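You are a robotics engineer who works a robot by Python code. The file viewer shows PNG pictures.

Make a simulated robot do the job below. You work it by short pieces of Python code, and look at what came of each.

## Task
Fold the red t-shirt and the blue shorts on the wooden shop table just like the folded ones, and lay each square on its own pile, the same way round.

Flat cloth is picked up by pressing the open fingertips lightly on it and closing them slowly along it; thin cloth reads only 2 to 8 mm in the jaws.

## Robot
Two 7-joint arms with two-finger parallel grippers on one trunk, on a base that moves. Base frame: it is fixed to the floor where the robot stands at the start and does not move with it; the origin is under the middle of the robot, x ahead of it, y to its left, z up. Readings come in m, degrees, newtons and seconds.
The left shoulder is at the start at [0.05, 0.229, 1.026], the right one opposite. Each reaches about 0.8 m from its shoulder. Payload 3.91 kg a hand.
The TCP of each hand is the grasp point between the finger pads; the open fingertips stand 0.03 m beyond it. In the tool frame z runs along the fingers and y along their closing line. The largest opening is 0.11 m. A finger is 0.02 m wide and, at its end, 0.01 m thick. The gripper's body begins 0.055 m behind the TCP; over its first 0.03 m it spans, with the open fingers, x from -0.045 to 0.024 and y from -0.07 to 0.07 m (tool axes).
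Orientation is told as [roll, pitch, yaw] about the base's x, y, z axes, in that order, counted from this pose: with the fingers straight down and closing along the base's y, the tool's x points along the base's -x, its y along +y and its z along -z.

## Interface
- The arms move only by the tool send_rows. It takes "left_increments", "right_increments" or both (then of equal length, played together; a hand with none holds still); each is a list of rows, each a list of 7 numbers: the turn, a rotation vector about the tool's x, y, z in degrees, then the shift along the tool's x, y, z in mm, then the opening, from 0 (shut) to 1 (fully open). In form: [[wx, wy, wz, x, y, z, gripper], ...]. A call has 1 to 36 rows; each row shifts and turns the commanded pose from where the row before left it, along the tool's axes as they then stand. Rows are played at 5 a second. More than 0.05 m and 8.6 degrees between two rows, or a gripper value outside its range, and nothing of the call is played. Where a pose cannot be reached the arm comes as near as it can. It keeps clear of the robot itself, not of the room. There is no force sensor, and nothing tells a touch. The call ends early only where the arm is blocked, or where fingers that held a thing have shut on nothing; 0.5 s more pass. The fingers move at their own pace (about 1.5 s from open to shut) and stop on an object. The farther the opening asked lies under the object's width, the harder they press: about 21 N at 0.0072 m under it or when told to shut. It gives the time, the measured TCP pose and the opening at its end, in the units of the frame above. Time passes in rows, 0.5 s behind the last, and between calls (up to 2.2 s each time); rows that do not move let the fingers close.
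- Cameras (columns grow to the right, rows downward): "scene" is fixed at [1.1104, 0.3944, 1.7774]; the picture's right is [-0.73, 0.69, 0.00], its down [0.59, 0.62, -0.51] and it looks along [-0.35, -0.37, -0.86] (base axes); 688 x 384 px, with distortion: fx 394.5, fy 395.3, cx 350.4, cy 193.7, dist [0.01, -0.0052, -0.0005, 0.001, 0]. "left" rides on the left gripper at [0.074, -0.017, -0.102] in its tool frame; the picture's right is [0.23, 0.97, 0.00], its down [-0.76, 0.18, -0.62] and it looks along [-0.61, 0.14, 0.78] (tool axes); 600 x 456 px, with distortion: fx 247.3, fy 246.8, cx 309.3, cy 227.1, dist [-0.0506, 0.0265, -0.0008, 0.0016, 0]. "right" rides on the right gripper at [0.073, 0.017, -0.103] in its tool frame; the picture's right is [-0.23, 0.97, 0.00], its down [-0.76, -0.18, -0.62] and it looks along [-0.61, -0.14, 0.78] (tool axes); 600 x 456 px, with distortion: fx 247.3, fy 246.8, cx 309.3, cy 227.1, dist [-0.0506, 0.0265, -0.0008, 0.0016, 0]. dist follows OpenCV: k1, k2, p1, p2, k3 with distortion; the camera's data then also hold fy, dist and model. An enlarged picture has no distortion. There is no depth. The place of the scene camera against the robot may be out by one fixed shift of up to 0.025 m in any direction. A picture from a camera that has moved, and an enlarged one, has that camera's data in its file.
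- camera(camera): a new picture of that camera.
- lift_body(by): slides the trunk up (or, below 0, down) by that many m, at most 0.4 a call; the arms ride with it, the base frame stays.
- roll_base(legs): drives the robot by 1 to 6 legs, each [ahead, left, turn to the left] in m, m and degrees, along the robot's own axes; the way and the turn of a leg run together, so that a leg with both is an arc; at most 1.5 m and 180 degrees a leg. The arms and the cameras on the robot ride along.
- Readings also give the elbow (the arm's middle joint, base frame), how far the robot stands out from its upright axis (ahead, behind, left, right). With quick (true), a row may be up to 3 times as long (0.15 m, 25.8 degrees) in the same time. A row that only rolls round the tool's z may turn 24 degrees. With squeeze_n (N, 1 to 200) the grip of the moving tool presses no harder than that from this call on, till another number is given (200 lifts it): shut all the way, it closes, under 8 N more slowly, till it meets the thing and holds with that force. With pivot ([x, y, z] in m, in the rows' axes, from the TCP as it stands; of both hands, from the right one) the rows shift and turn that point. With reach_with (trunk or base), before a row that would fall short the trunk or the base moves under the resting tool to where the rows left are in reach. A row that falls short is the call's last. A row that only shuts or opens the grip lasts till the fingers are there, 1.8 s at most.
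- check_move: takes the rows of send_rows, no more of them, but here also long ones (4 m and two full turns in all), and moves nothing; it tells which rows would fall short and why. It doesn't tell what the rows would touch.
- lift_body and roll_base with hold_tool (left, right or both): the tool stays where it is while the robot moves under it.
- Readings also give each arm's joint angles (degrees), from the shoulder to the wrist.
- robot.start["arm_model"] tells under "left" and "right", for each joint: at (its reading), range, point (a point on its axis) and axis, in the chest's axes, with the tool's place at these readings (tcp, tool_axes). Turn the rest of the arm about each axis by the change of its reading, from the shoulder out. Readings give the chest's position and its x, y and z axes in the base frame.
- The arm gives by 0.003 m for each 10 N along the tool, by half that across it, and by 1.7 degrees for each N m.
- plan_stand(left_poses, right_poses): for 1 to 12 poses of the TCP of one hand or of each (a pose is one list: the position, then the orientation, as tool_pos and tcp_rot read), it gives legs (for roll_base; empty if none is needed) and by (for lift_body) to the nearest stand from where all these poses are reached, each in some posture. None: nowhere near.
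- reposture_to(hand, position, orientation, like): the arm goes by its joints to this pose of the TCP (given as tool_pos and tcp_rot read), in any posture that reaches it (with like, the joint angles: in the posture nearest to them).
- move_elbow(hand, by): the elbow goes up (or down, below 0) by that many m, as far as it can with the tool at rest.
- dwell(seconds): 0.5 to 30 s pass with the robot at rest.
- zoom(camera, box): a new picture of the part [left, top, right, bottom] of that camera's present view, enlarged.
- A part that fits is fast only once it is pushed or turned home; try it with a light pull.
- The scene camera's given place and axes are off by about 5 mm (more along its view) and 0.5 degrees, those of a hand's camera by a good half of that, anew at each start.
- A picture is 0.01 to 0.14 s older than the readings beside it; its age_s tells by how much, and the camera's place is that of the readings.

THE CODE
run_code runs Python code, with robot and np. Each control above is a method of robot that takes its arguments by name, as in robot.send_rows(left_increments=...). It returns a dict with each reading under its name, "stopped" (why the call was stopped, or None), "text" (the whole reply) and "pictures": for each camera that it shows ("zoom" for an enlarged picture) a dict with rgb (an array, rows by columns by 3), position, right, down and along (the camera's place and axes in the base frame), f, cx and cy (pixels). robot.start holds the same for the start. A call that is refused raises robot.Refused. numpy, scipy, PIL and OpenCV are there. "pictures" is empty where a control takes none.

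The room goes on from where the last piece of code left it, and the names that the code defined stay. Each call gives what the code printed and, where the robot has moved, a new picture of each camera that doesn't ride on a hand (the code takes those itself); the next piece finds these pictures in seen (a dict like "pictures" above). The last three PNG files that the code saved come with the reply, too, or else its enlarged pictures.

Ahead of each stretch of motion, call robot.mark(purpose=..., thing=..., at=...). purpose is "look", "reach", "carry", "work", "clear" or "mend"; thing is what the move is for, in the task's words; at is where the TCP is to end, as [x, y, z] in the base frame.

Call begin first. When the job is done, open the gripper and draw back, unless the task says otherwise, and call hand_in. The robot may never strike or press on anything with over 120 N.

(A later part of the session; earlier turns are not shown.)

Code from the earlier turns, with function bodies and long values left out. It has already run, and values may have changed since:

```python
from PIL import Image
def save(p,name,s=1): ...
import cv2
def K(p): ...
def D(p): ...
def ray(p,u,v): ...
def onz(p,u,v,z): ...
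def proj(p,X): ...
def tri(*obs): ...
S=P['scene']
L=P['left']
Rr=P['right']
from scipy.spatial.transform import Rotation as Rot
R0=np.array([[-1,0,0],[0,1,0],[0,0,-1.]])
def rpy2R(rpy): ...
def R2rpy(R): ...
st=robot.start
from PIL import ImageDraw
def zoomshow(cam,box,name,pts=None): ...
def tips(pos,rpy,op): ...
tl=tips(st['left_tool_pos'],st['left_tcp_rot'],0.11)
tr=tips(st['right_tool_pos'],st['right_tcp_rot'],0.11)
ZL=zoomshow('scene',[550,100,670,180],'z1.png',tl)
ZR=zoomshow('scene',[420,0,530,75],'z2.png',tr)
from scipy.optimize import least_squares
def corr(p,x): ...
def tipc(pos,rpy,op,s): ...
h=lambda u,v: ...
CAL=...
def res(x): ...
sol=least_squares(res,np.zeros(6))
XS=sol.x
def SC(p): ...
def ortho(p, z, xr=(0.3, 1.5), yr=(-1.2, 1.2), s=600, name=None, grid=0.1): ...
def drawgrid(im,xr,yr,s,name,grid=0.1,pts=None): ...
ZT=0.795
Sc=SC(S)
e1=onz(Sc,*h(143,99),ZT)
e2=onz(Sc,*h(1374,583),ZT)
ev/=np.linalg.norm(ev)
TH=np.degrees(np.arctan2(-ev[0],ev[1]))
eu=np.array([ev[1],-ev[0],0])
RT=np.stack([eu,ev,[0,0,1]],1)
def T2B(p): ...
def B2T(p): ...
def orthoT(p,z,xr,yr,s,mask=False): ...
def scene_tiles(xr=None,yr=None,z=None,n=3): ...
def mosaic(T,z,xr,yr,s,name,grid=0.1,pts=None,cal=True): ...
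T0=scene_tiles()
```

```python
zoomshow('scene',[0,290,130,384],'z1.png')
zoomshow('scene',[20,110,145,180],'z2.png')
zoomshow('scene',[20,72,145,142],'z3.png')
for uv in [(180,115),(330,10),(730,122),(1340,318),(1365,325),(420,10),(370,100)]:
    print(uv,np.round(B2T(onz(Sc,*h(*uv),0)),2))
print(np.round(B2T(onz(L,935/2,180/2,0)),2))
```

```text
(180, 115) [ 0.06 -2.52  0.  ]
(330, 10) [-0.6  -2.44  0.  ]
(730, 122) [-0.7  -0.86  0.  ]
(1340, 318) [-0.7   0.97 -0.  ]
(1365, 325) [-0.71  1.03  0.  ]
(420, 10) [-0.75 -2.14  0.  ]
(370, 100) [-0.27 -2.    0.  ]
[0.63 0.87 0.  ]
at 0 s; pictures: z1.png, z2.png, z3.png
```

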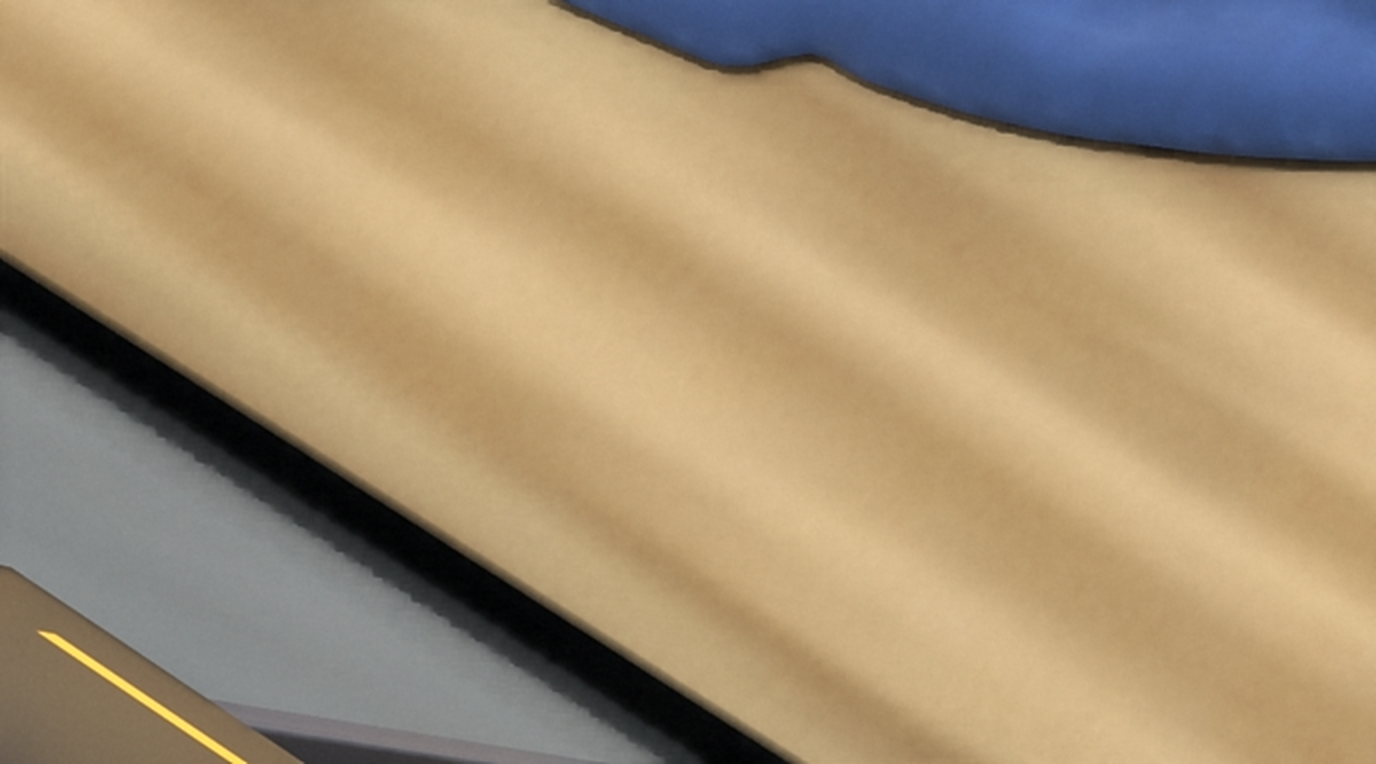

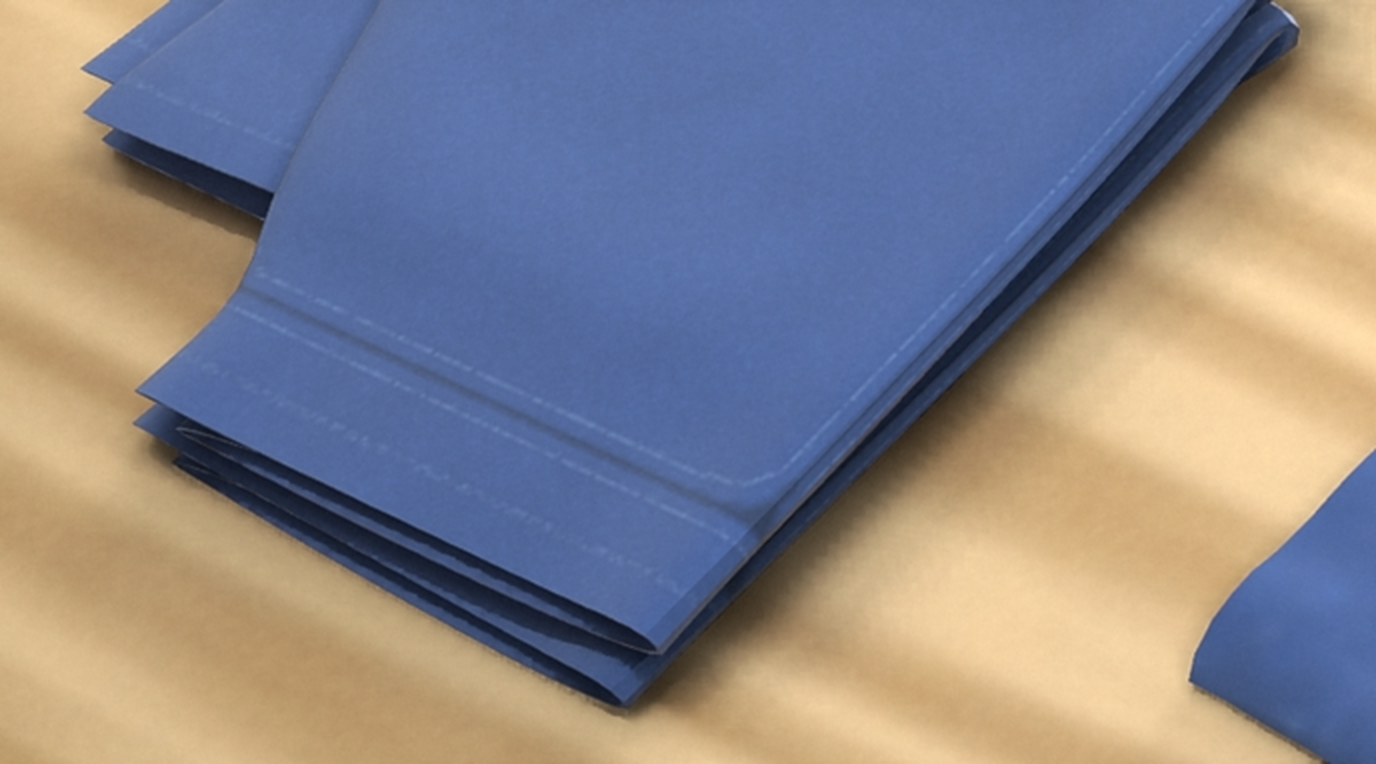

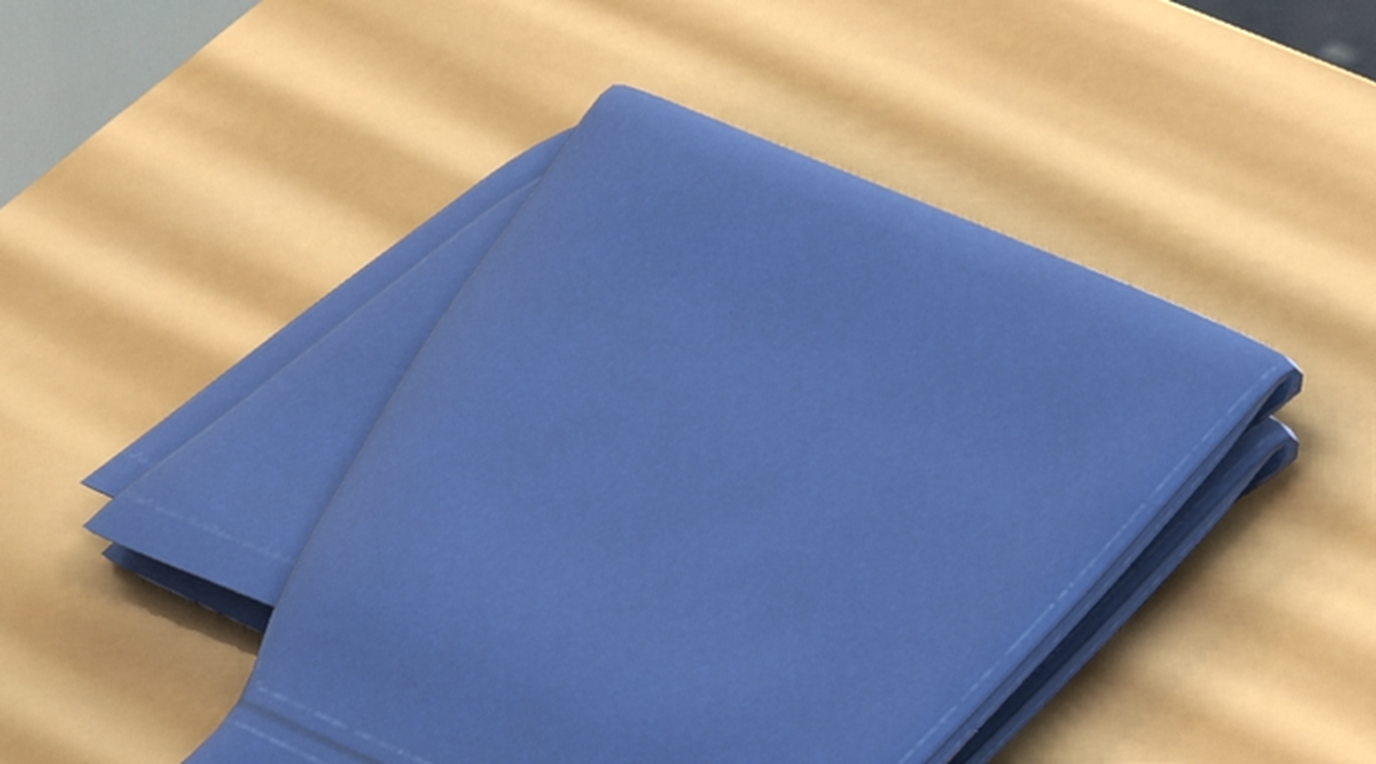

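```python
z=robot.zoom(camera='scene',box=[390,0,620,220])['pictures']['zoom'];zc=SC(z)
im=Image.fromarray(z['rgb'].astype(np.uint8)).resize((z['rgb'].shape[1]*2,z['rgb'].shape[0]*2),Image.LANCZOS);d=ImageDraw.Draw(im)
a=np.linspace(0,2*np.pi,60)
for zz,r,c in[(0.795,0.12,'yellow'),(0.795,0.16,'red'),(1.0,0.14,'cyan'),(0.0,0.2,'white')]:
    uv=(proj(zc,np.stack([r*np.cos(a),r*np.sin(a),a*0+zz],1))+.5)*2
    d.line([tuple(x) for x in uv],fill=c)
uv=(proj(zc,[[0,0,0],[0,0,1.1]])+.5)*2;d.line([tuple(x) for x in uv],fill='lime')
im.save('z1.png')
zoomshow('scene',[460,230,580,310],'z2.png')
zoomshow('scene',[230,315,345,384],'z3.png')
AM=robot.start['arm_model']
def fk(hand,q,full=False):
    m=AM[hand];R=np.eye(3);t=np.zeros(3);pts=[];axs=[]
    for i in range(7):
        p=np.array(m['point'][i]);ax=np.array(m['axis'][i]);ax=ax/np.linalg.norm(ax)
        pts.append(R@p+t);axs.append(R@ax)
        Ri=Rot.from_rotvec(ax*np.radians(q[i]-m['at'][i])).as_matrix()
        t=t+R@(p-Ri@p);R=R@Ri
    pos=R@np.array(m['tcp'])+t;Rt=R@np.array(m['tool_axes']).T
    return (pos,Rt,np.array(pts),np.array(axs)) if full else (pos,Rt)
for hd in('left','right'):
    print(np.round(fk(hd,np.zeros(7),True)[2],3),np.round(fk(hd,np.zeros(7),True)[3],2),np.round(fk(hd,np.zeros(7))[1],2))
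```

```text
[[ 0.05   0.165  0.   ]
 [ 0.05   0.229  0.   ]
 [ 0.05   0.229 -0.093]
 [ 0.07   0.229 -0.31 ]
 [ 0.05   0.229 -0.406]
 [ 0.05   0.229 -0.61 ]
 [ 0.05   0.229 -0.665]] [[ 0. -1.  0.]
 [ 1.  0. -0.]
 [ 0. -0.  1.]
 [-0. -1.  0.]
 [ 0. -0.  1.]
 [-0. -1. -0.]
 [ 0.  0.  1.]] [[-1.  0. -0.]
 [ 0.  1. -0.]
 [ 0. -0. -1.]]
[[ 0.05  -0.165  0.   ]
 [ 0.05  -0.229  0.   ]
 [ 0.05  -0.229 -0.093]
 [ 0.07  -0.229 -0.31 ]
 [ 0.05  -0.229 -0.406]
 [ 0.05  -0.229 -0.61 ]
 [ 0.05  -0.229 -0.665]] [[ 0. -1.  0.]
 [-1.  0.  0.]
 [ 0.  0. -1.]
 [ 0. -1. -0.]
 [-0. -0. -1.]
 [ 0. -1.  0.]
 [-0. -0. -1.]] [[-1. -0. -0.]
 [-0.  1. -0.]
 [ 0.  0. -1.]]
at 0 s; pictures: z1.png, z2.png, z3.png
```

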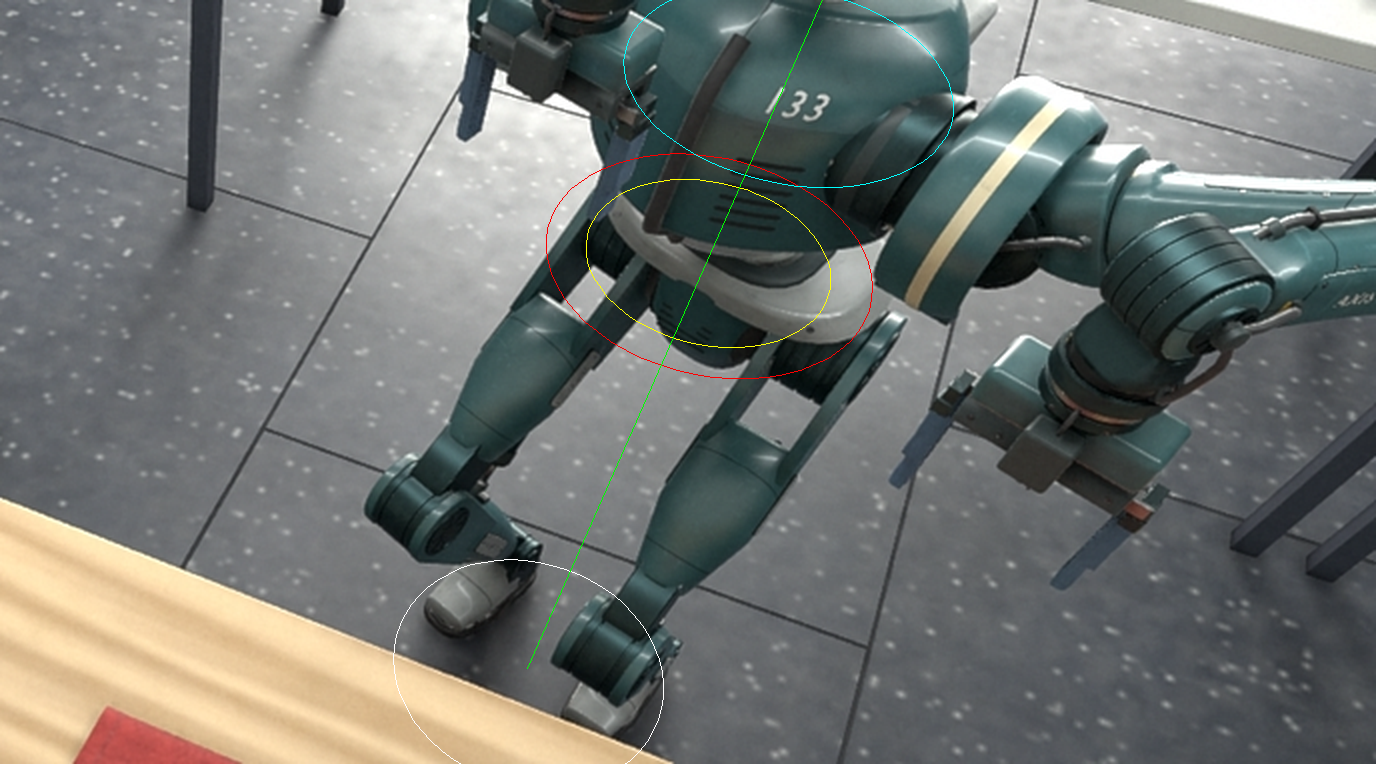

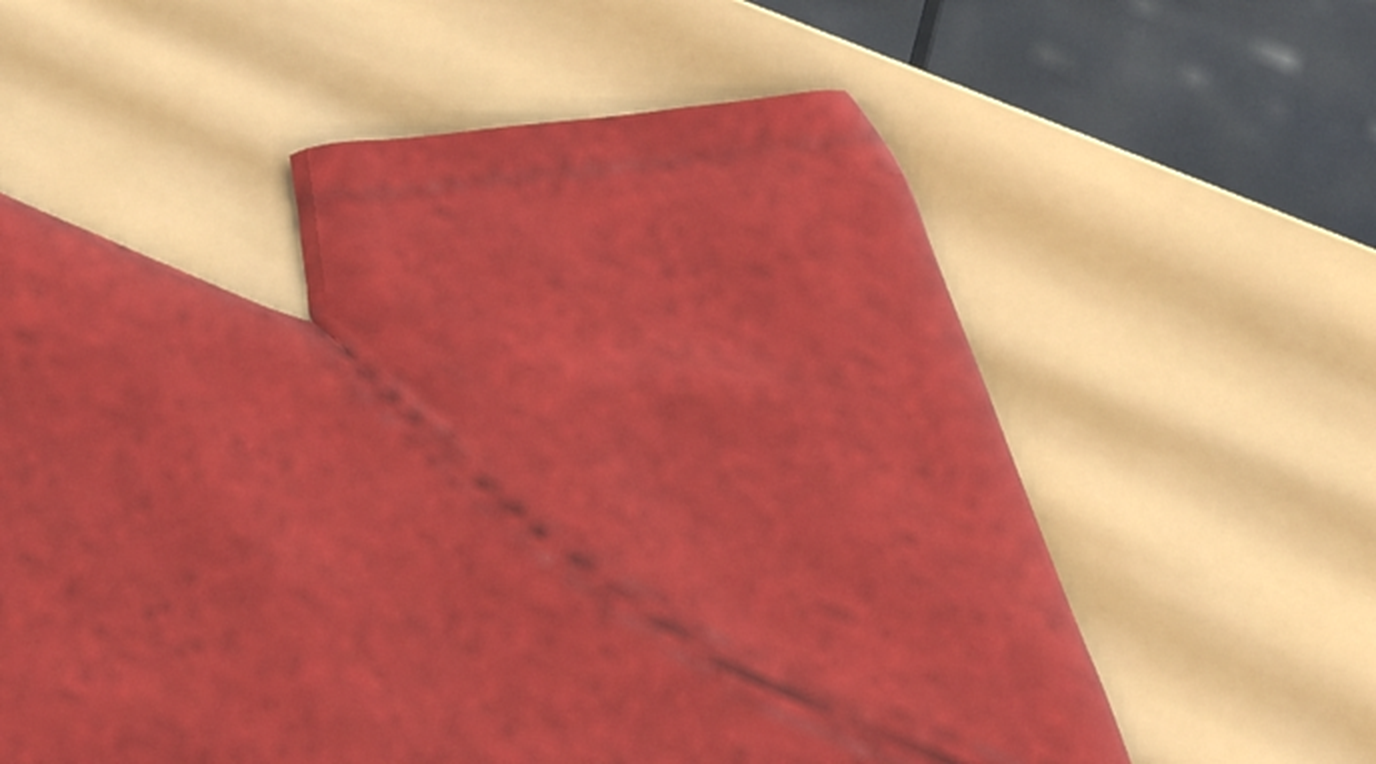

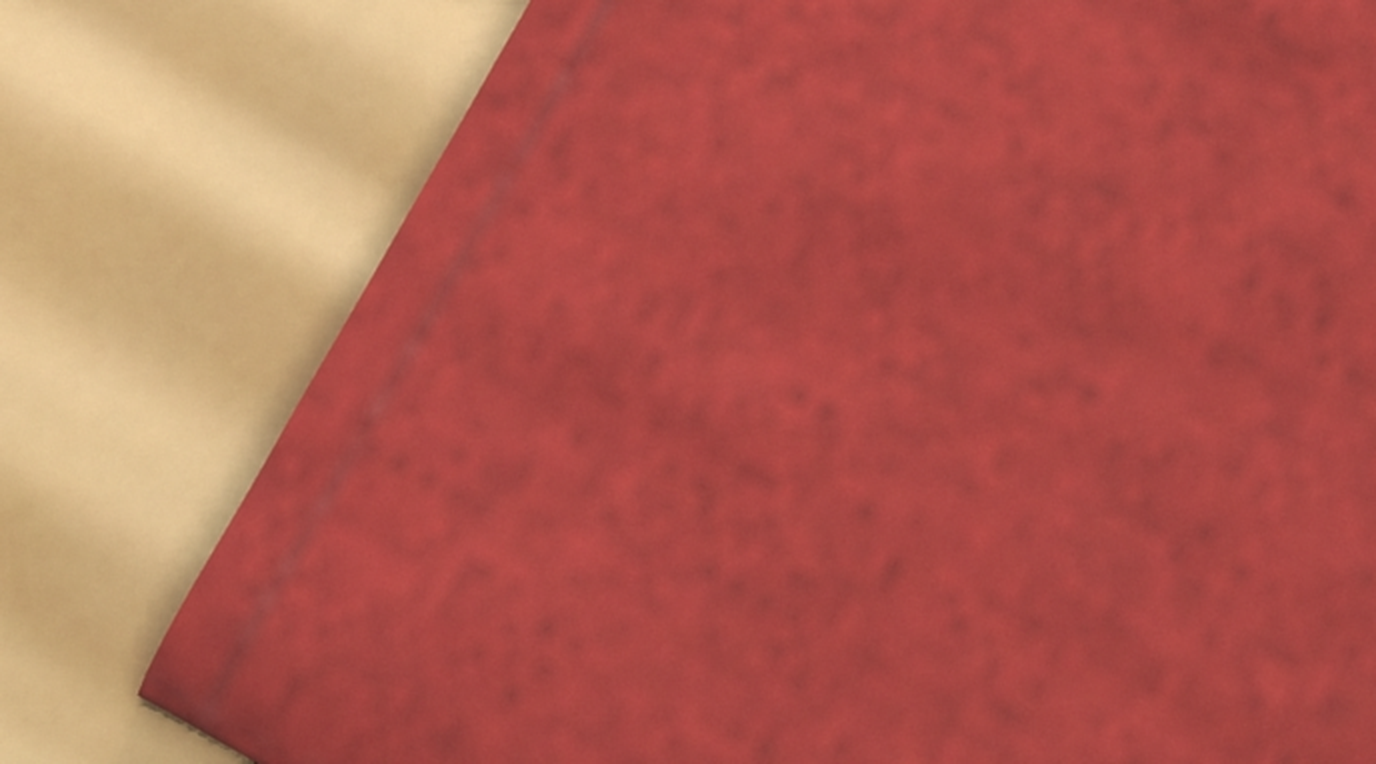

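```python
def ony(p,u,v,y):
    o,d=ray(p,u,v);return o+d*(y-o[1])/d[1]
for uv,y in[((742,38),0),((705,85),0),((655,228),0),((660,262),0),((665,310),0),((385,480),-0.1),((570,625),0.1),((430,620),-0.1),((480,380),-.1),((680,510),.1)]:
    print(uv,np.round(ony(zc,*h(*uv),y),3))
def toolR(yaw,tilt=0,side=0):
    # in table frame: yaw about z; tilt>0: fingers lean toward the yawed +u (about closing axis); side: about tool x
    return RT@Rot.from_euler('z',yaw,degrees=True).as_matrix()@Rot.from_euler('y',-tilt,degrees=True).as_matrix()@Rot.from_euler('x',side,degrees=True).as_matrix()@R0
def pose(tipT,R): 
    p=T2B(tipT)-R[:,2]*0.03
    return list(map(float,np.r_[p,R2rpy(R)]))
for u,t in[(1.0,0),(1.1,20),(1.2,45),(1.24,45),(1.33,45)]:
    r=robot.plan_stand(left_poses=[pose([u,0.22,ZT],toolR(0,t))],right_poses=[pose([u,-0.28,ZT],toolR(0,t))])
    print(u,t,r['text'] if r else r)
```

```text
(742, 38) [0.133 0.    1.103]
(705, 85) [0.169 0.    1.08 ]
(655, 228) [0.158 0.    0.932]
(660, 262) [0.117 0.    0.866]
(665, 310) [0.054 0.    0.763]
(385, 480) [ 0.345 -0.1    0.655]
(570, 625) [0.219 0.1   0.466]
(430, 620) [ 0.154 -0.1    0.186]
(480, 380) [ 0.204 -0.1    0.697]
(680, 510) [0.029 0.1   0.505]
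1.0 0 legs: [[0.375, 0.225, 0.0], [0.0, 0.0, 15.0]]
by: 0.0
1.1 20 legs: None
by: None
1.2 45 legs: None
by: None
1.24 45 legs: None
by: None
1.33 45 legs: None
by: None
at 0 s; pictures: scene
```

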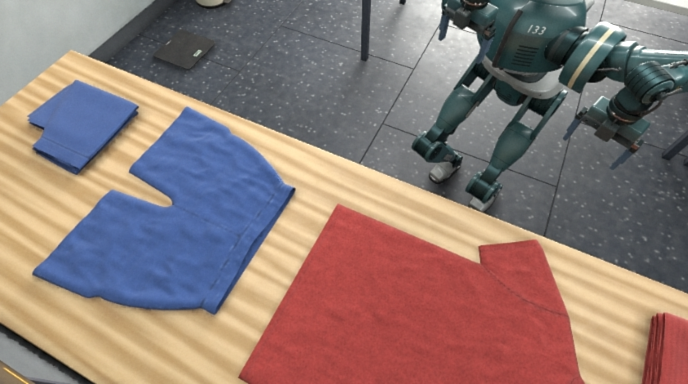

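```python
def stand(r):
    if r['legs'] is None: return None
    x=y=th=0
    for a,l,t in r['legs']:
        c,s=np.cos(np.radians(th+t/2)),np.sin(np.radians(th+t/2));x+=c*a-s*l;y+=s*a+c*l;th+=t
    return np.round(B2T([x,y,0])[:2],3),round(th-TH,1),r['by']
for u,t in[(0.9,0),(0.95,0),(1.02,0),(1.04,0),(1.06,0),(1.08,20),(1.12,45),(1.15,45),(1.17,45),(1.18,55),(1.2,55)]:
    r=robot.plan_stand(left_poses=[pose([u,0.22,ZT],toolR(0,t))],right_poses=[pose([u,-0.24,ZT],toolR(0,t))])
    print(u,t,stand(r))
for u,t in[(1.05,0),(1.1,0),(1.15,0),(1.2,0),(1.25,45),(1.3,45),(1.34,45)]:
    r=robot.plan_stand(left_poses=[pose([u,0.22,ZT],toolR(0,t))])
    print('L',u,t,stand(r))
```

```text
0.9 0 (array([0.404, 0.012]), np.float64(-5.2), 0.0)
0.95 0 (array([0.43 , 0.082]), np.float64(-5.2), 0.0)
1.02 0 (array([0.43 , 0.082]), np.float64(-5.2), 0.0)
1.04 0 None
1.06 0 None
1.08 20 (array([0.43 , 0.082]), np.float64(-5.2), 0.0)
1.12 45 (array([0.43 , 0.082]), np.float64(-5.2), 0.0)
1.15 45 (array([0.43 , 0.082]), np.float64(-5.2), 0.0)
1.17 45 (array([0.43 , 0.082]), np.float64(-5.2), 0.0)
1.18 55 (array([0.43 , 0.082]), np.float64(-5.2), 0.0)
1.2 55 (array([0.43 , 0.082]), np.float64(-5.2), 0.0)
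L 1.05 0 (array([0.359, 0.108]), np.float64(-50.2), 0.0)
L 1.1 0 (array([0.385, 0.178]), np.float64(-80.2), -0.1)
L 1.15 0 (array([0.411, 0.249]), np.float64(-80.2), -0.1)
L 1.2 0 (array([0.411, 0.249]), np.float64(-80.2), -0.1)
L 1.25 45 (array([0.385, 0.178]), np.float64(-80.2), -0.1)
L 1.3 45 (array([0.411, 0.249]), np.float64(-80.2), -0.1)
L 1.34 45 (array([0.411, 0.249]), np.float64(-80.2), -0.1)
at 0 s; pictures: scene
```

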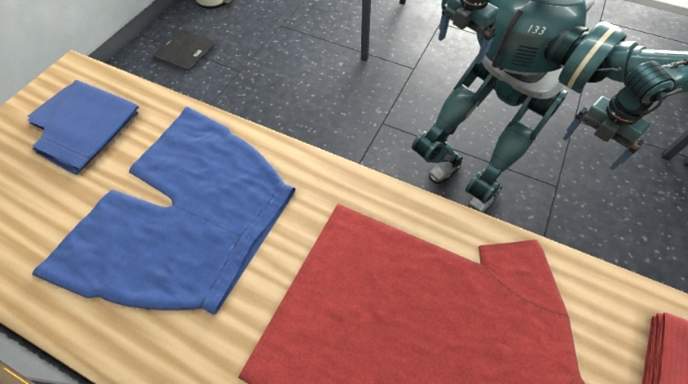

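```python
LIM=np.array(AM['left']['range'])
def rx(a):c,s=np.cos(a),np.sin(a);return np.array([[1,0,0],[0,c,-s],[0,s,c]])
def ry(a):c,s=np.cos(a),np.sin(a);return np.array([[c,0,s],[0,1,0],[-s,0,c]])
def rz(a):c,s=np.cos(a),np.sin(a);return np.array([[c,-s,0],[s,c,0],[0,0,1]])
MY=np.diag([1,-1,1.])
def ik_all(hand,pos,R,n=36):
    # chest frame; returns list of (q, elbow, margin)
    if hand=='right': pos=MY@pos;R=MY@R@MY
    Sh=np.array([0.05,0.229,0]);W=pos-0.19*R[:,2];d=np.linalg.norm(W-Sh)
    a=np.array([0.02,0,-0.31]);b=np.array([-0.02,0,-0.30]);la,lb=np.linalg.norm(a),np.linalg.norm(b)
    c=(d*d-la*la-lb*lb)/(2*la*lb)
    if abs(c)>1: return []
    q4=np.arccos(c)+np.arctan2(.02,.31)+np.arctan2(.02,.30)
    w0=a+ry(-q4)@b;n0=w0/np.linalg.norm(w0);n1=(W-Sh)/d
    Ra=Rot.align_vectors([n1],[n0])[0].as_matrix();out=[]
    for ps in np.linspace(0,2*np.pi,n,endpoint=False):
        Ru=Rot.from_rotvec(n1*ps).as_matrix()@Ra
        e=Rot.from_matrix(Ru).as_euler('YXZ')
        Rw=(Ru@ry(-q4)).T@R@R0.T
        w=Rot.from_matrix(Rw).as_euler('ZYZ')
        el=Sh+Ru@a
        for s3 in (e,[e[0]+np.pi,np.pi-e[1],e[2]+np.pi]):
            for w3 in (w,[w[0]+np.pi,-w[1],w[2]+np.pi]):
                q=np.degrees([-s3[0],s3[1],s3[2],q4,w3[0],-w3[1],w3[2]]);q=(q+180)%360-180
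                m=min((q-LIM[:,0]).min(),(LIM[:,1]-q).min())
                if m>0: out.append((q,el*(1,-1,1) if hand=='right' else el,m))
    return out
import warnings;warnings.filterwarnings('ignore')
for hd in('left','right'):
    p,R=fk(hd,AM[hd]['at']);s=ik_all(hd,p,R,360)
    print(np.round(min(s,key=lambda x:np.abs(x[0]-AM[hd]['at']).max())[0],1),AM[hd]['at'])
def feas(hand,tipT,R,base,chest,ret=False):
    # base=(u,v,heading rel. to table)
    Rb=RT@rz(np.radians(base[2]));o=T2B([base[0],base[1],chest])
    p=Rb.T@(T2B(tipT)-0.03*R[:,2]-o);s=ik_all(hand,p,Rb.T@R)
    sg=1 if hand=='left' else -1
    s=[x for x in s if x[1][2]+chest>ZT+0.1 and (x[1][1]*sg>0.2 or x[1][0]>0.24)]
    if ret: return s
    return round(max([x[2] for x in s]),0) if s else None
for ch in (1.026,1.12,1.2):
    print('chest',ch)
    for bu in (0.08,0.14):
        b=(bu,-0.03,0)
        print(bu,[feas('left',t,toolR(0,a),b,ch) for t,a in[((.625,.2,ZT),40),((.42,.2,ZT+.06),20),((.61,.2,ZT+.21),0)]],[feas('right',t,toolR(0,a),b,ch) for t,a in[((.74,-.27,ZT),40),((.53,-.27,ZT+.04),20),((.61,-.27,ZT+.1),0)]])
    for b in[(0.36,-0.03,0),(0.43,-0.03,0),(0.43,-0.03,-12)]:
        print(b,[feas('left',t,toolR(0,a),b,ch) for t,a in[((.61,.2,ZT+.21),0),((.82,.2,ZT+.01),-30),((.82,.2,ZT+.01),-45),((1.095,.2,ZT),0),((.68,.2,ZT+.02),45)]],[feas('right',t,toolR(0,a),b,ch) for t,a in[((.61,-.27,ZT+.1),0),((.7,-.27,ZT+.01),-30),((.7,-.27,ZT+.01),-45),((.985,-.27,ZT),0),((.79,-.27,ZT+.02),45)]])
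```

```text
[  0.8 119.1  20.1 111.9 124.8 -96.4  28.7] [0.66, 118.92, 20.34, 111.91, 124.66, -96.55, 28.78]
[ 139.6   17.2  -98.7   89.5  -42.8   97.9 -107.8] [139.64, 17.18, -98.76, 89.48, -42.76, 97.89, -107.89]
chest 1.026
0.08 [np.float64(28.0), None, np.float64(22.0)] [np.float64(56.0), np.float64(21.0), np.float64(30.0)]
0.14 [np.float64(15.0), None, np.float64(20.0)] [np.float64(42.0), np.float64(8.0), np.float64(27.0)]
(0.36, -0.03, 0) [np.float64(11.0), np.float64(19.0), np.float64(5.0), None, None] [None, np.float64(24.0), np.float64(16.0), np.float64(34.0), np.float64(1.0)]
(0.43, -0.03, 0) [np.float64(2.0), np.float64(21.0), np.float64(13.0), None, None] [None, np.float64(22.0), np.float64(20.0), np.float64(33.0), None]
(0.43, -0.03, -12) [None, np.float64(20.0), np.float64(15.0), np.float64(34.0), None] [None, np.float64(23.0), np.float64(18.0), np.float64(33.0), None]
chest 1.12
0.08 [np.float64(35.0), None, np.float64(28.0)] [np.float64(62.0), np.float64(23.0), np.float64(33.0)]
0.14 [np.float64(22.0), None, np.float64(28.0)] [np.float64(48.0), np.float64(10.0), np.float64(34.0)]
(0.36, -0.03, 0) [None, np.float64(23.0), np.float64(10.0), None, None] [None, np.float64(27.0), np.float64(19.0), np.float64(39.0), np.float64(9.0)]
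(0.43, -0.03, 0) [None, np.float64(28.0), np.float64(19.0), None, None] [None, np.float64(27.0), np.float64(26.0), np.float64(41.0), None]
(0.43, -0.03, -12) [None, np.float64(29.0), np.float64(20.0), np.float64(38.0), None] [None, np.float64(29.0), np.float64(24.0), np.float64(37.0), np.float64(5.0)]
chest 1.2
0.08 [np.float64(45.0), np.float64(6.0), np.float64(31.0)] [np.float64(58.0), np.float64(29.0), np.float64(40.0)]
0.14 [np.float64(33.0), None, np.float64(31.0)] [np.float64(58.0), np.float64(17.0), np.float64(40.0)]
(0.36, -0.03, 0) [None, np.float64(27.0), None, None, np.float64(6.0)] [None, np.float64(30.0), np.float64(24.0), np.float64(23.0), np.float64(20.0)]
(0.43, -0.03, 0) [None, np.float64(32.0), np.float64(22.0), None, np.float64(1.0)] [None, np.float64(34.0), np.float64(28.0), np.float64(45.0), np.float64(10.0)]
(0.43, -0.03, -12) [None, np.float64(35.0), np.float64(25.0), np.float64(29.0), np.float64(1.0)] [None, np.float64(34.0), np.float64(26.0), np.float64(33.0), np.float64(17.0)]
at 0 s; pictures: none, as the robot has not moved
```

```python
ST={}
def upd(r):
    global LAST
    LAST=r
    for k,v in r.items():
        if k not in('pictures','text'): ST[k]=v
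    return r
upd(robot.start)
def baseT():
    x,y,hd=ST['robot x, y, heading'];p=B2T([x,y,0]);return np.array([p[0],p[1],hd-TH])
def meas(hand):
    R=rpy2R(ST[hand+'_tcp_rot']);return np.array(ST[hand+'_tool_pos']),R
def tipT(hand):
    p,R=meas(hand);return B2T(p+0.03*R[:,2])
def show():
    print('t',ST['time'],'stopped',ST['stopped'],'base',np.round(baseT(),3),'chest',ST['chest position'],'out',ST['stands out'])
    for hd in('left','right'):
        p,R=meas(hd);e=Rot.from_matrix(RT.T@R@R0.T).as_euler('ZYX',degrees=True)
        print(' ',hd,'tip',np.round(tipT(hd),4),'yaw/tilt/side',np.round(e*[1,-1,1],1),'open',ST[hd+'_opening'],'q',ST[hd+'_joint angles'],'el',np.round(B2T(ST[hd+'_elbow']),2))
def leg_to(u,v,hd):
    b=baseT();d=rz(np.radians(-b[2]))@np.array([u-b[0],v-b[1],0]);t=hd-b[2]
    if abs(t)>1e-3:
        a=np.radians(t)/2;d=rz(-a)@d*a/np.sin(a)
    return [round(float(d[0]),4),round(float(d[1]),4),round(float(t),2)]
robot.mark(purpose='reach',thing='red t-shirt',at=list(map(float,T2B([0.606,0.2,ZT+0.023]))))
lg=leg_to(0.13,-0.035,0);print(lg)
r=upd(robot.roll_base(legs=[lg]));print(r['text']);show()
L1=robot.camera(camera='left')['pictures']['left'];R1=robot.camera(camera='right')['pictures']['right']
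save(L1,'l.png',2);save(R1,'r.png',2)
```

```text
[0.1345, -0.0104, 19.96]
time: 1.7
left_tool_pos: [0.3207, 0.4733, 1.0368]
left_tcp_rot: [0.1, 0.1, 19.8]
left_opening: 0.11
left_joint angles: [0.7, 118.9, 20.3, 111.9, 124.7, -96.6, 28.8]
left_elbow: [0.0251, 0.5029, 1.1822]
right_tool_pos: [0.4732, 0.1096, 1.1179]
right_tcp_rot: [-0.4, 0.2, 19.7]
right_opening: 0.11
right_joint angles: [139.6, 17.2, -98.8, 89.5, -42.8, 97.9, -107.9]
right_elbow: [0.4691, -0.1849, 1.254]
trunk travel left (down, up): [-0.246, 0.257]
robot x, y, heading: [0.1309, 0.0134, 20.0]
stands out: [0.4, 0.3, 0.57, 0.36]
chest position: [0.133, 0.0131, 1.026]
chest axes: [[0.9394, 0.343, -0.0001], [-0.343, 0.9394, 0.0], [0.0001, 0.0001, 1.0]]
t 1.7 stopped None base [ 0.127 -0.033 -0.159] chest [0.133, 0.0131, 1.026] out [0.4, 0.3, 0.57, 0.36]
  left tip [0.4641 0.3338 1.0068] yaw/tilt/side [-0.4 -0.1  0.1] open 0.11 q [0.7, 118.9, 20.3, 111.9, 124.7, -96.6, 28.8] el [0.2  0.46 1.18]
  right tip [ 0.4819 -0.0604  1.0879] yaw/tilt/side [-0.5 -0.2 -0.4] open 0.11 q [139.6, 17.2, -98.8, 89.5, -42.8, 97.9, -107.9] el [ 0.38 -0.34  1.25]
at 2 s; pictures: scene, l.png, r.png
```

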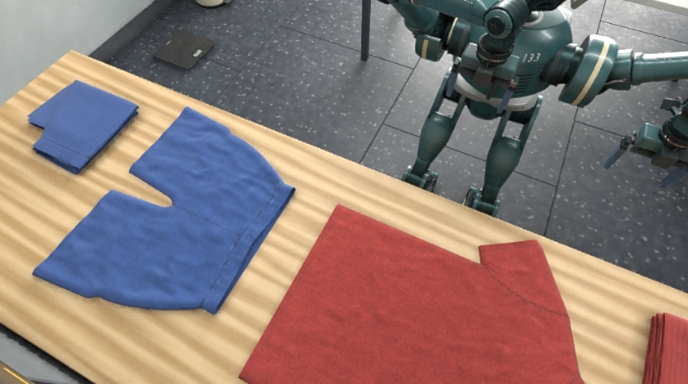

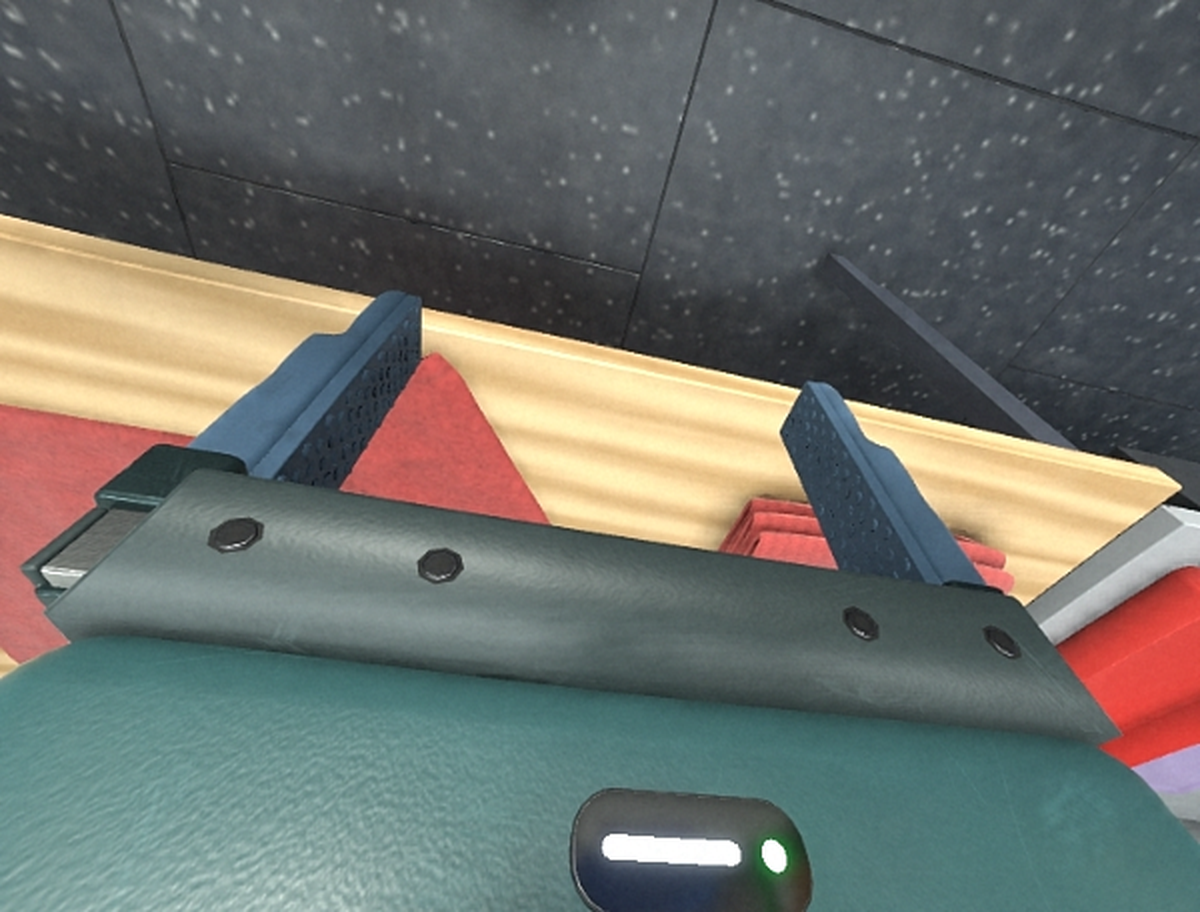

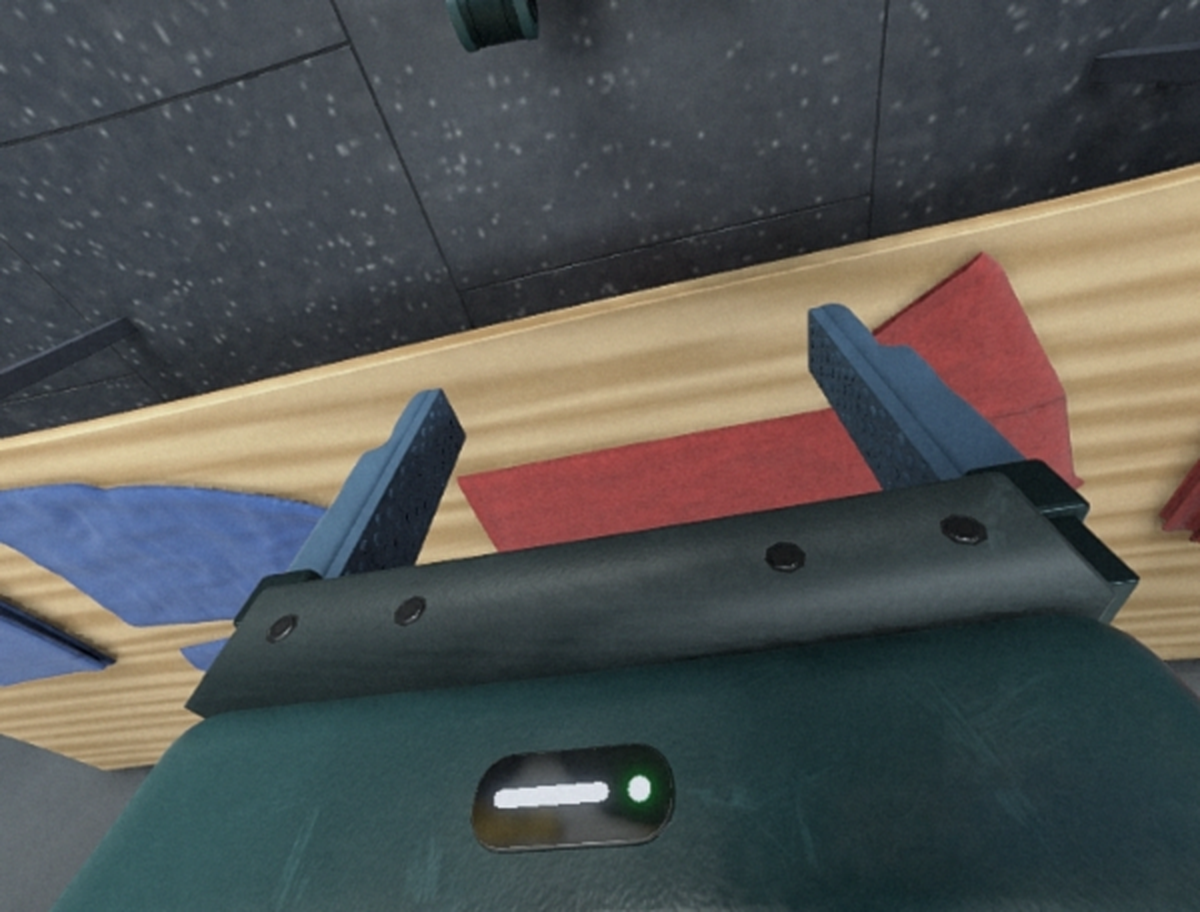

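```python
from scipy.interpolate import PchipInterpolator,CubicSpline
CMD={};GR={'left':1.0,'right':1.0}
def sync(hands=('left','right')):
    for hd in hands: CMD[hd]=meas(hd)
sync()
def state(hd):
    p,R=CMD[hd];e=Rot.from_matrix(RT.T@R@R0.T).as_euler('ZYX',degrees=True)*[1,-1,1]
    return np.r_[B2T(p+0.03*R[:,2]),e,GR[hd]*0.11]
def W(tip,yaw=0,tilt=0,side=0,op=0.0): return np.r_[tip,yaw,tilt,side,op]
def ease(n,a=0.25,b=0.25):
    t=np.linspace(0,1,2001);v=np.ones_like(t)
    if a>0: v*=np.sin(np.clip(t/a,0,1)*np.pi/2)
    if b>0: v*=np.sin(np.clip((1-t)/b,0,1)*np.pi/2)
    s=np.cumsum(v);s=(s-s[0])/(s[-1]-s[0]);return np.interp(np.arange(1,n+1)/n,t,s)
def path(hd,wps,n,ss=None,a=0.25,b=0.25,start=None):
    w=np.array([state(hd) if start is None else start]+list(wps))
    ss=np.linspace(0,1,len(w)) if ss is None else np.r_[0,ss]
    return PchipInterpolator(ss,w)(ease(n,a,b))
def torows(hd,S):
    p,R=CMD[hd];rows=[]
    for s in S:
        R2=toolR(*s[3:6]);p2=T2B(s[:3])-0.03*R2[:,2]
        rows.append(list(map(float,np.r_[Rot.from_matrix(R.T@R2).as_rotvec(degrees=True),R.T@(p2-p)*1000,np.clip(s[6]/0.11,0,1)])))
        p,R=p2,R2
    return rows,(p,R)
def args(left,right):
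    kw={};end={}
    for hd,S in(('left',left),('right',right)):
        if S is not None: kw[hd+'_increments'],end[hd]=torows(hd,S)
    return kw,end
def check(left=None,right=None):
    kw,_=args(left,right)
    for k,v in kw.items():
        v=np.array(v);print(k,len(v),'max deg %.1f mm %.1f'%(np.linalg.norm(v[:,:3],axis=1).max(),np.linalg.norm(v[:,3:6],axis=1).max()))
    r=robot.check_move(**kw);print(r['text']);return r
def go(left=None,right=None,**k):
    kw,end=args(left,right);r=upd(robot.send_rows(**kw,**k))
    for hd in end: CMD[hd]=end[hd];GR[hd]=kw[hd+'_increments'][-1][6]
    show()
    for hd in end: print('  ',hd,'meas-cmd mm',np.round(B2T(meas(hd)[0]-CMD[hd][0])*1000,1))
    if r['stopped']: print(r['text'])
    return r
def snap(*cams):
    out=[]
    for c in cams:
        p=robot.camera(camera=c)['pictures'][c];save(p,c[0]+'.png',2);out.append(p)
    return out
pl=path('left',[W([0.55,0.24,ZT+0.14],0,35,0,0.08)],9)
pr=path('right',[W([0.66,-0.22,ZT+0.14],0,35,0,0.08)],9)
check(pl,pr);
```

```text
left_increments 9 max deg 4.8 mm 19.2
right_increments 9 max deg 4.8 mm 37.8
every row is in reach
at 2 s; pictures: scene
```

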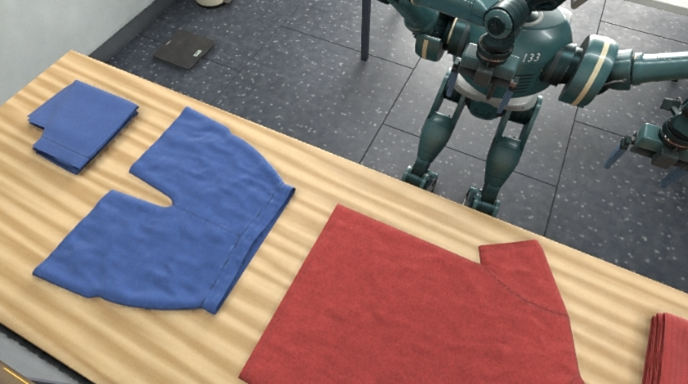

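```python
robot.mark(purpose='reach',thing='red t-shirt',at=list(map(float,T2B([0.606,0.2,ZT+0.023]))))
go(pl,pr)
L2,R2=snap('left','right')
```

```text
t 4.1 stopped None base [ 0.128 -0.033 -0.159] chest [0.1333, 0.0133, 1.0252] out [0.54, 0.3, 0.56, 0.5]
  left tip [0.5503 0.2389 0.9349] yaw/tilt/side [ 0.  35.  -0.3] open 0.0788 q [-9.9, 121.6, 21.3, 136.4, 85.9, -55.0, 65.7] el [0.23 0.46 1.19]
  right tip [ 0.6607 -0.2204  0.9345] yaw/tilt/side [-0.2 34.9  0.2] open 0.0811 q [128.9, 44.1, -120.4, 113.3, -98.7, 63.4, -109.5] el [ 0.37 -0.47  1.16]
   left meas-cmd mm [ 0.3 -1.  -0.1]
   right meas-cmd mm [ 0.7 -0.5 -0.5]
at 4 s; pictures: scene, l.png, r.png
```

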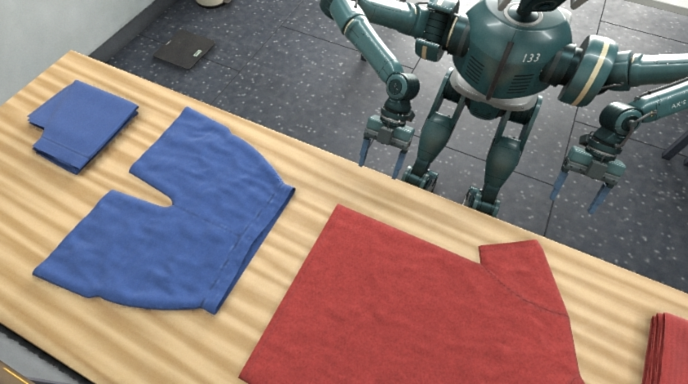

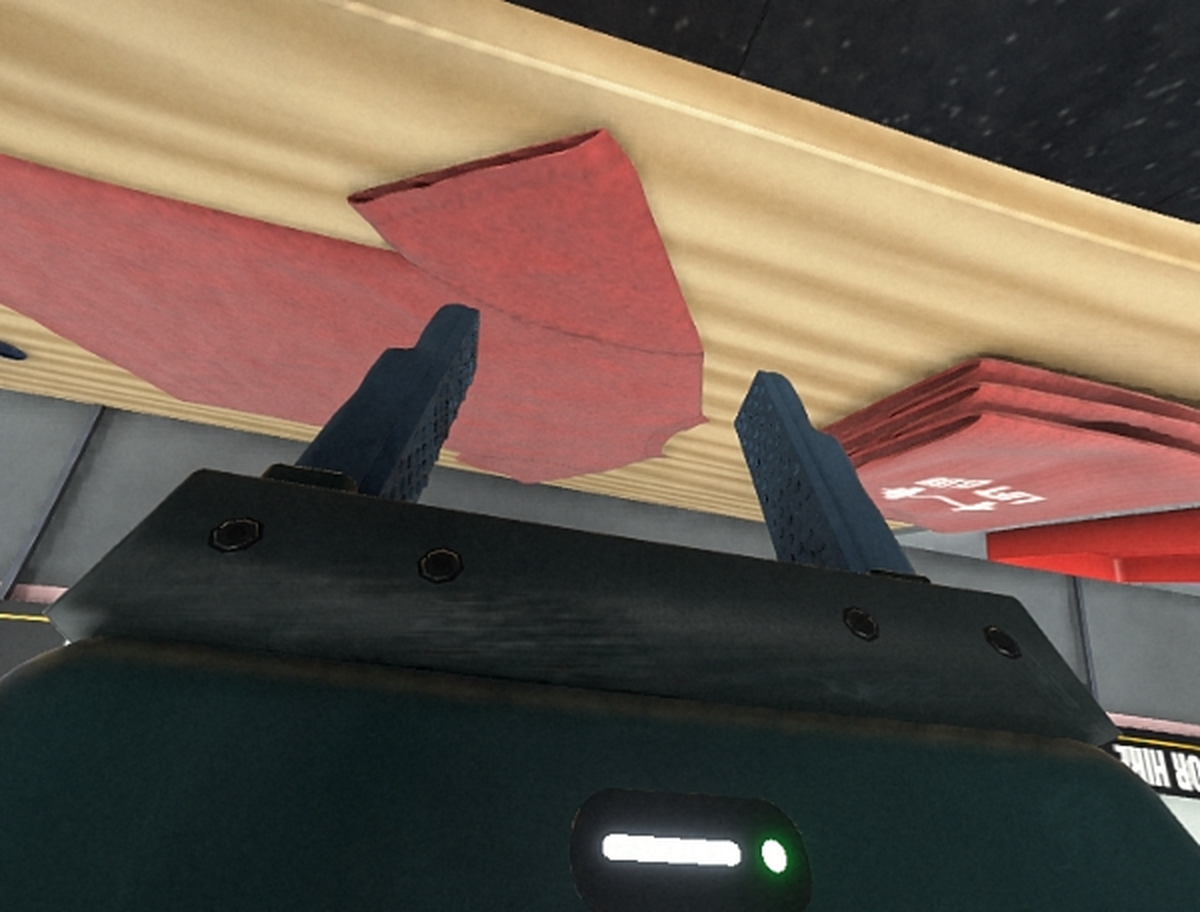

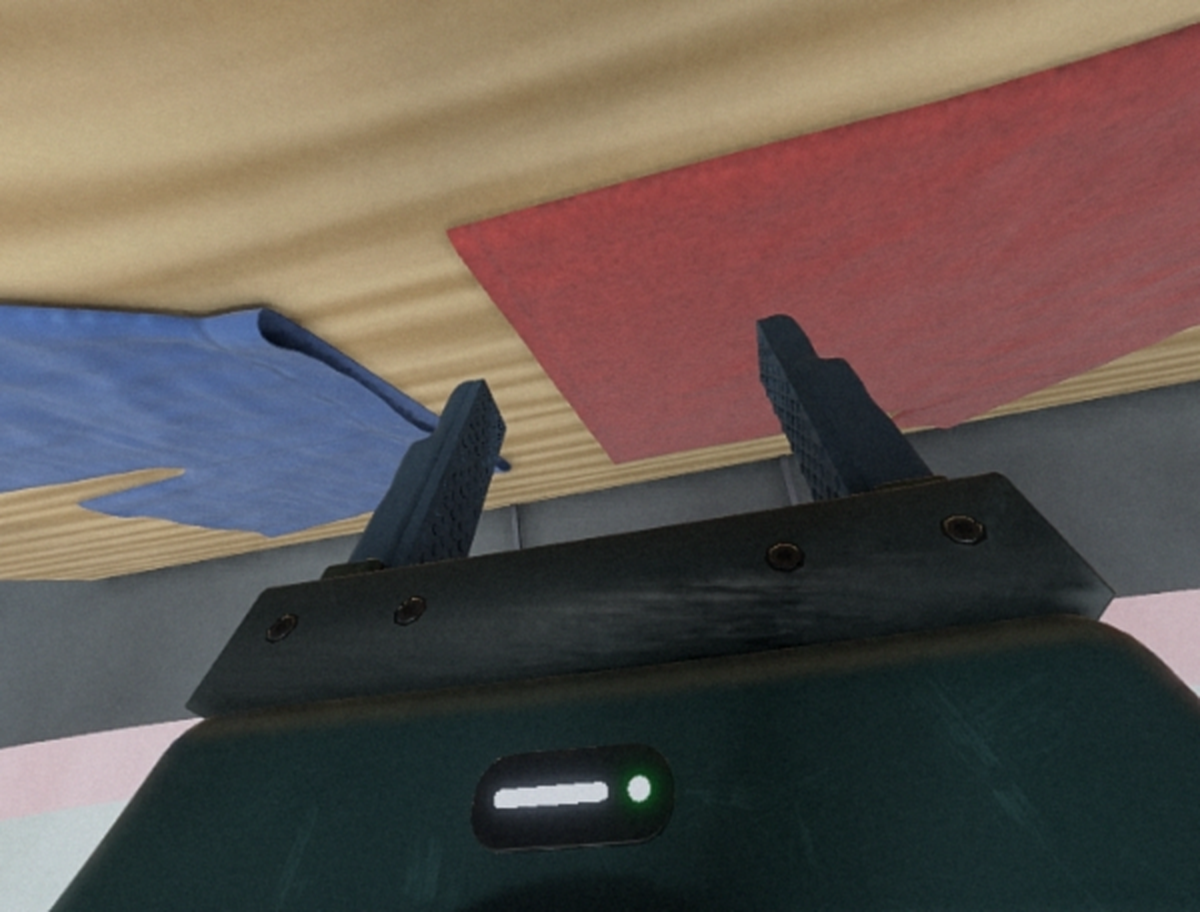

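```python
ZP=zoomshow('left',[400,150,600,290],'z1.png')
ZR2=zoomshow('scene',[325,130,440,220],'z2.png')
ZL2=zoomshow('scene',[500,165,620,255],'z3.png')
ST2=dict(ST)
```

```text
at 4 s; pictures: z1.png, z2.png, z3.png
```

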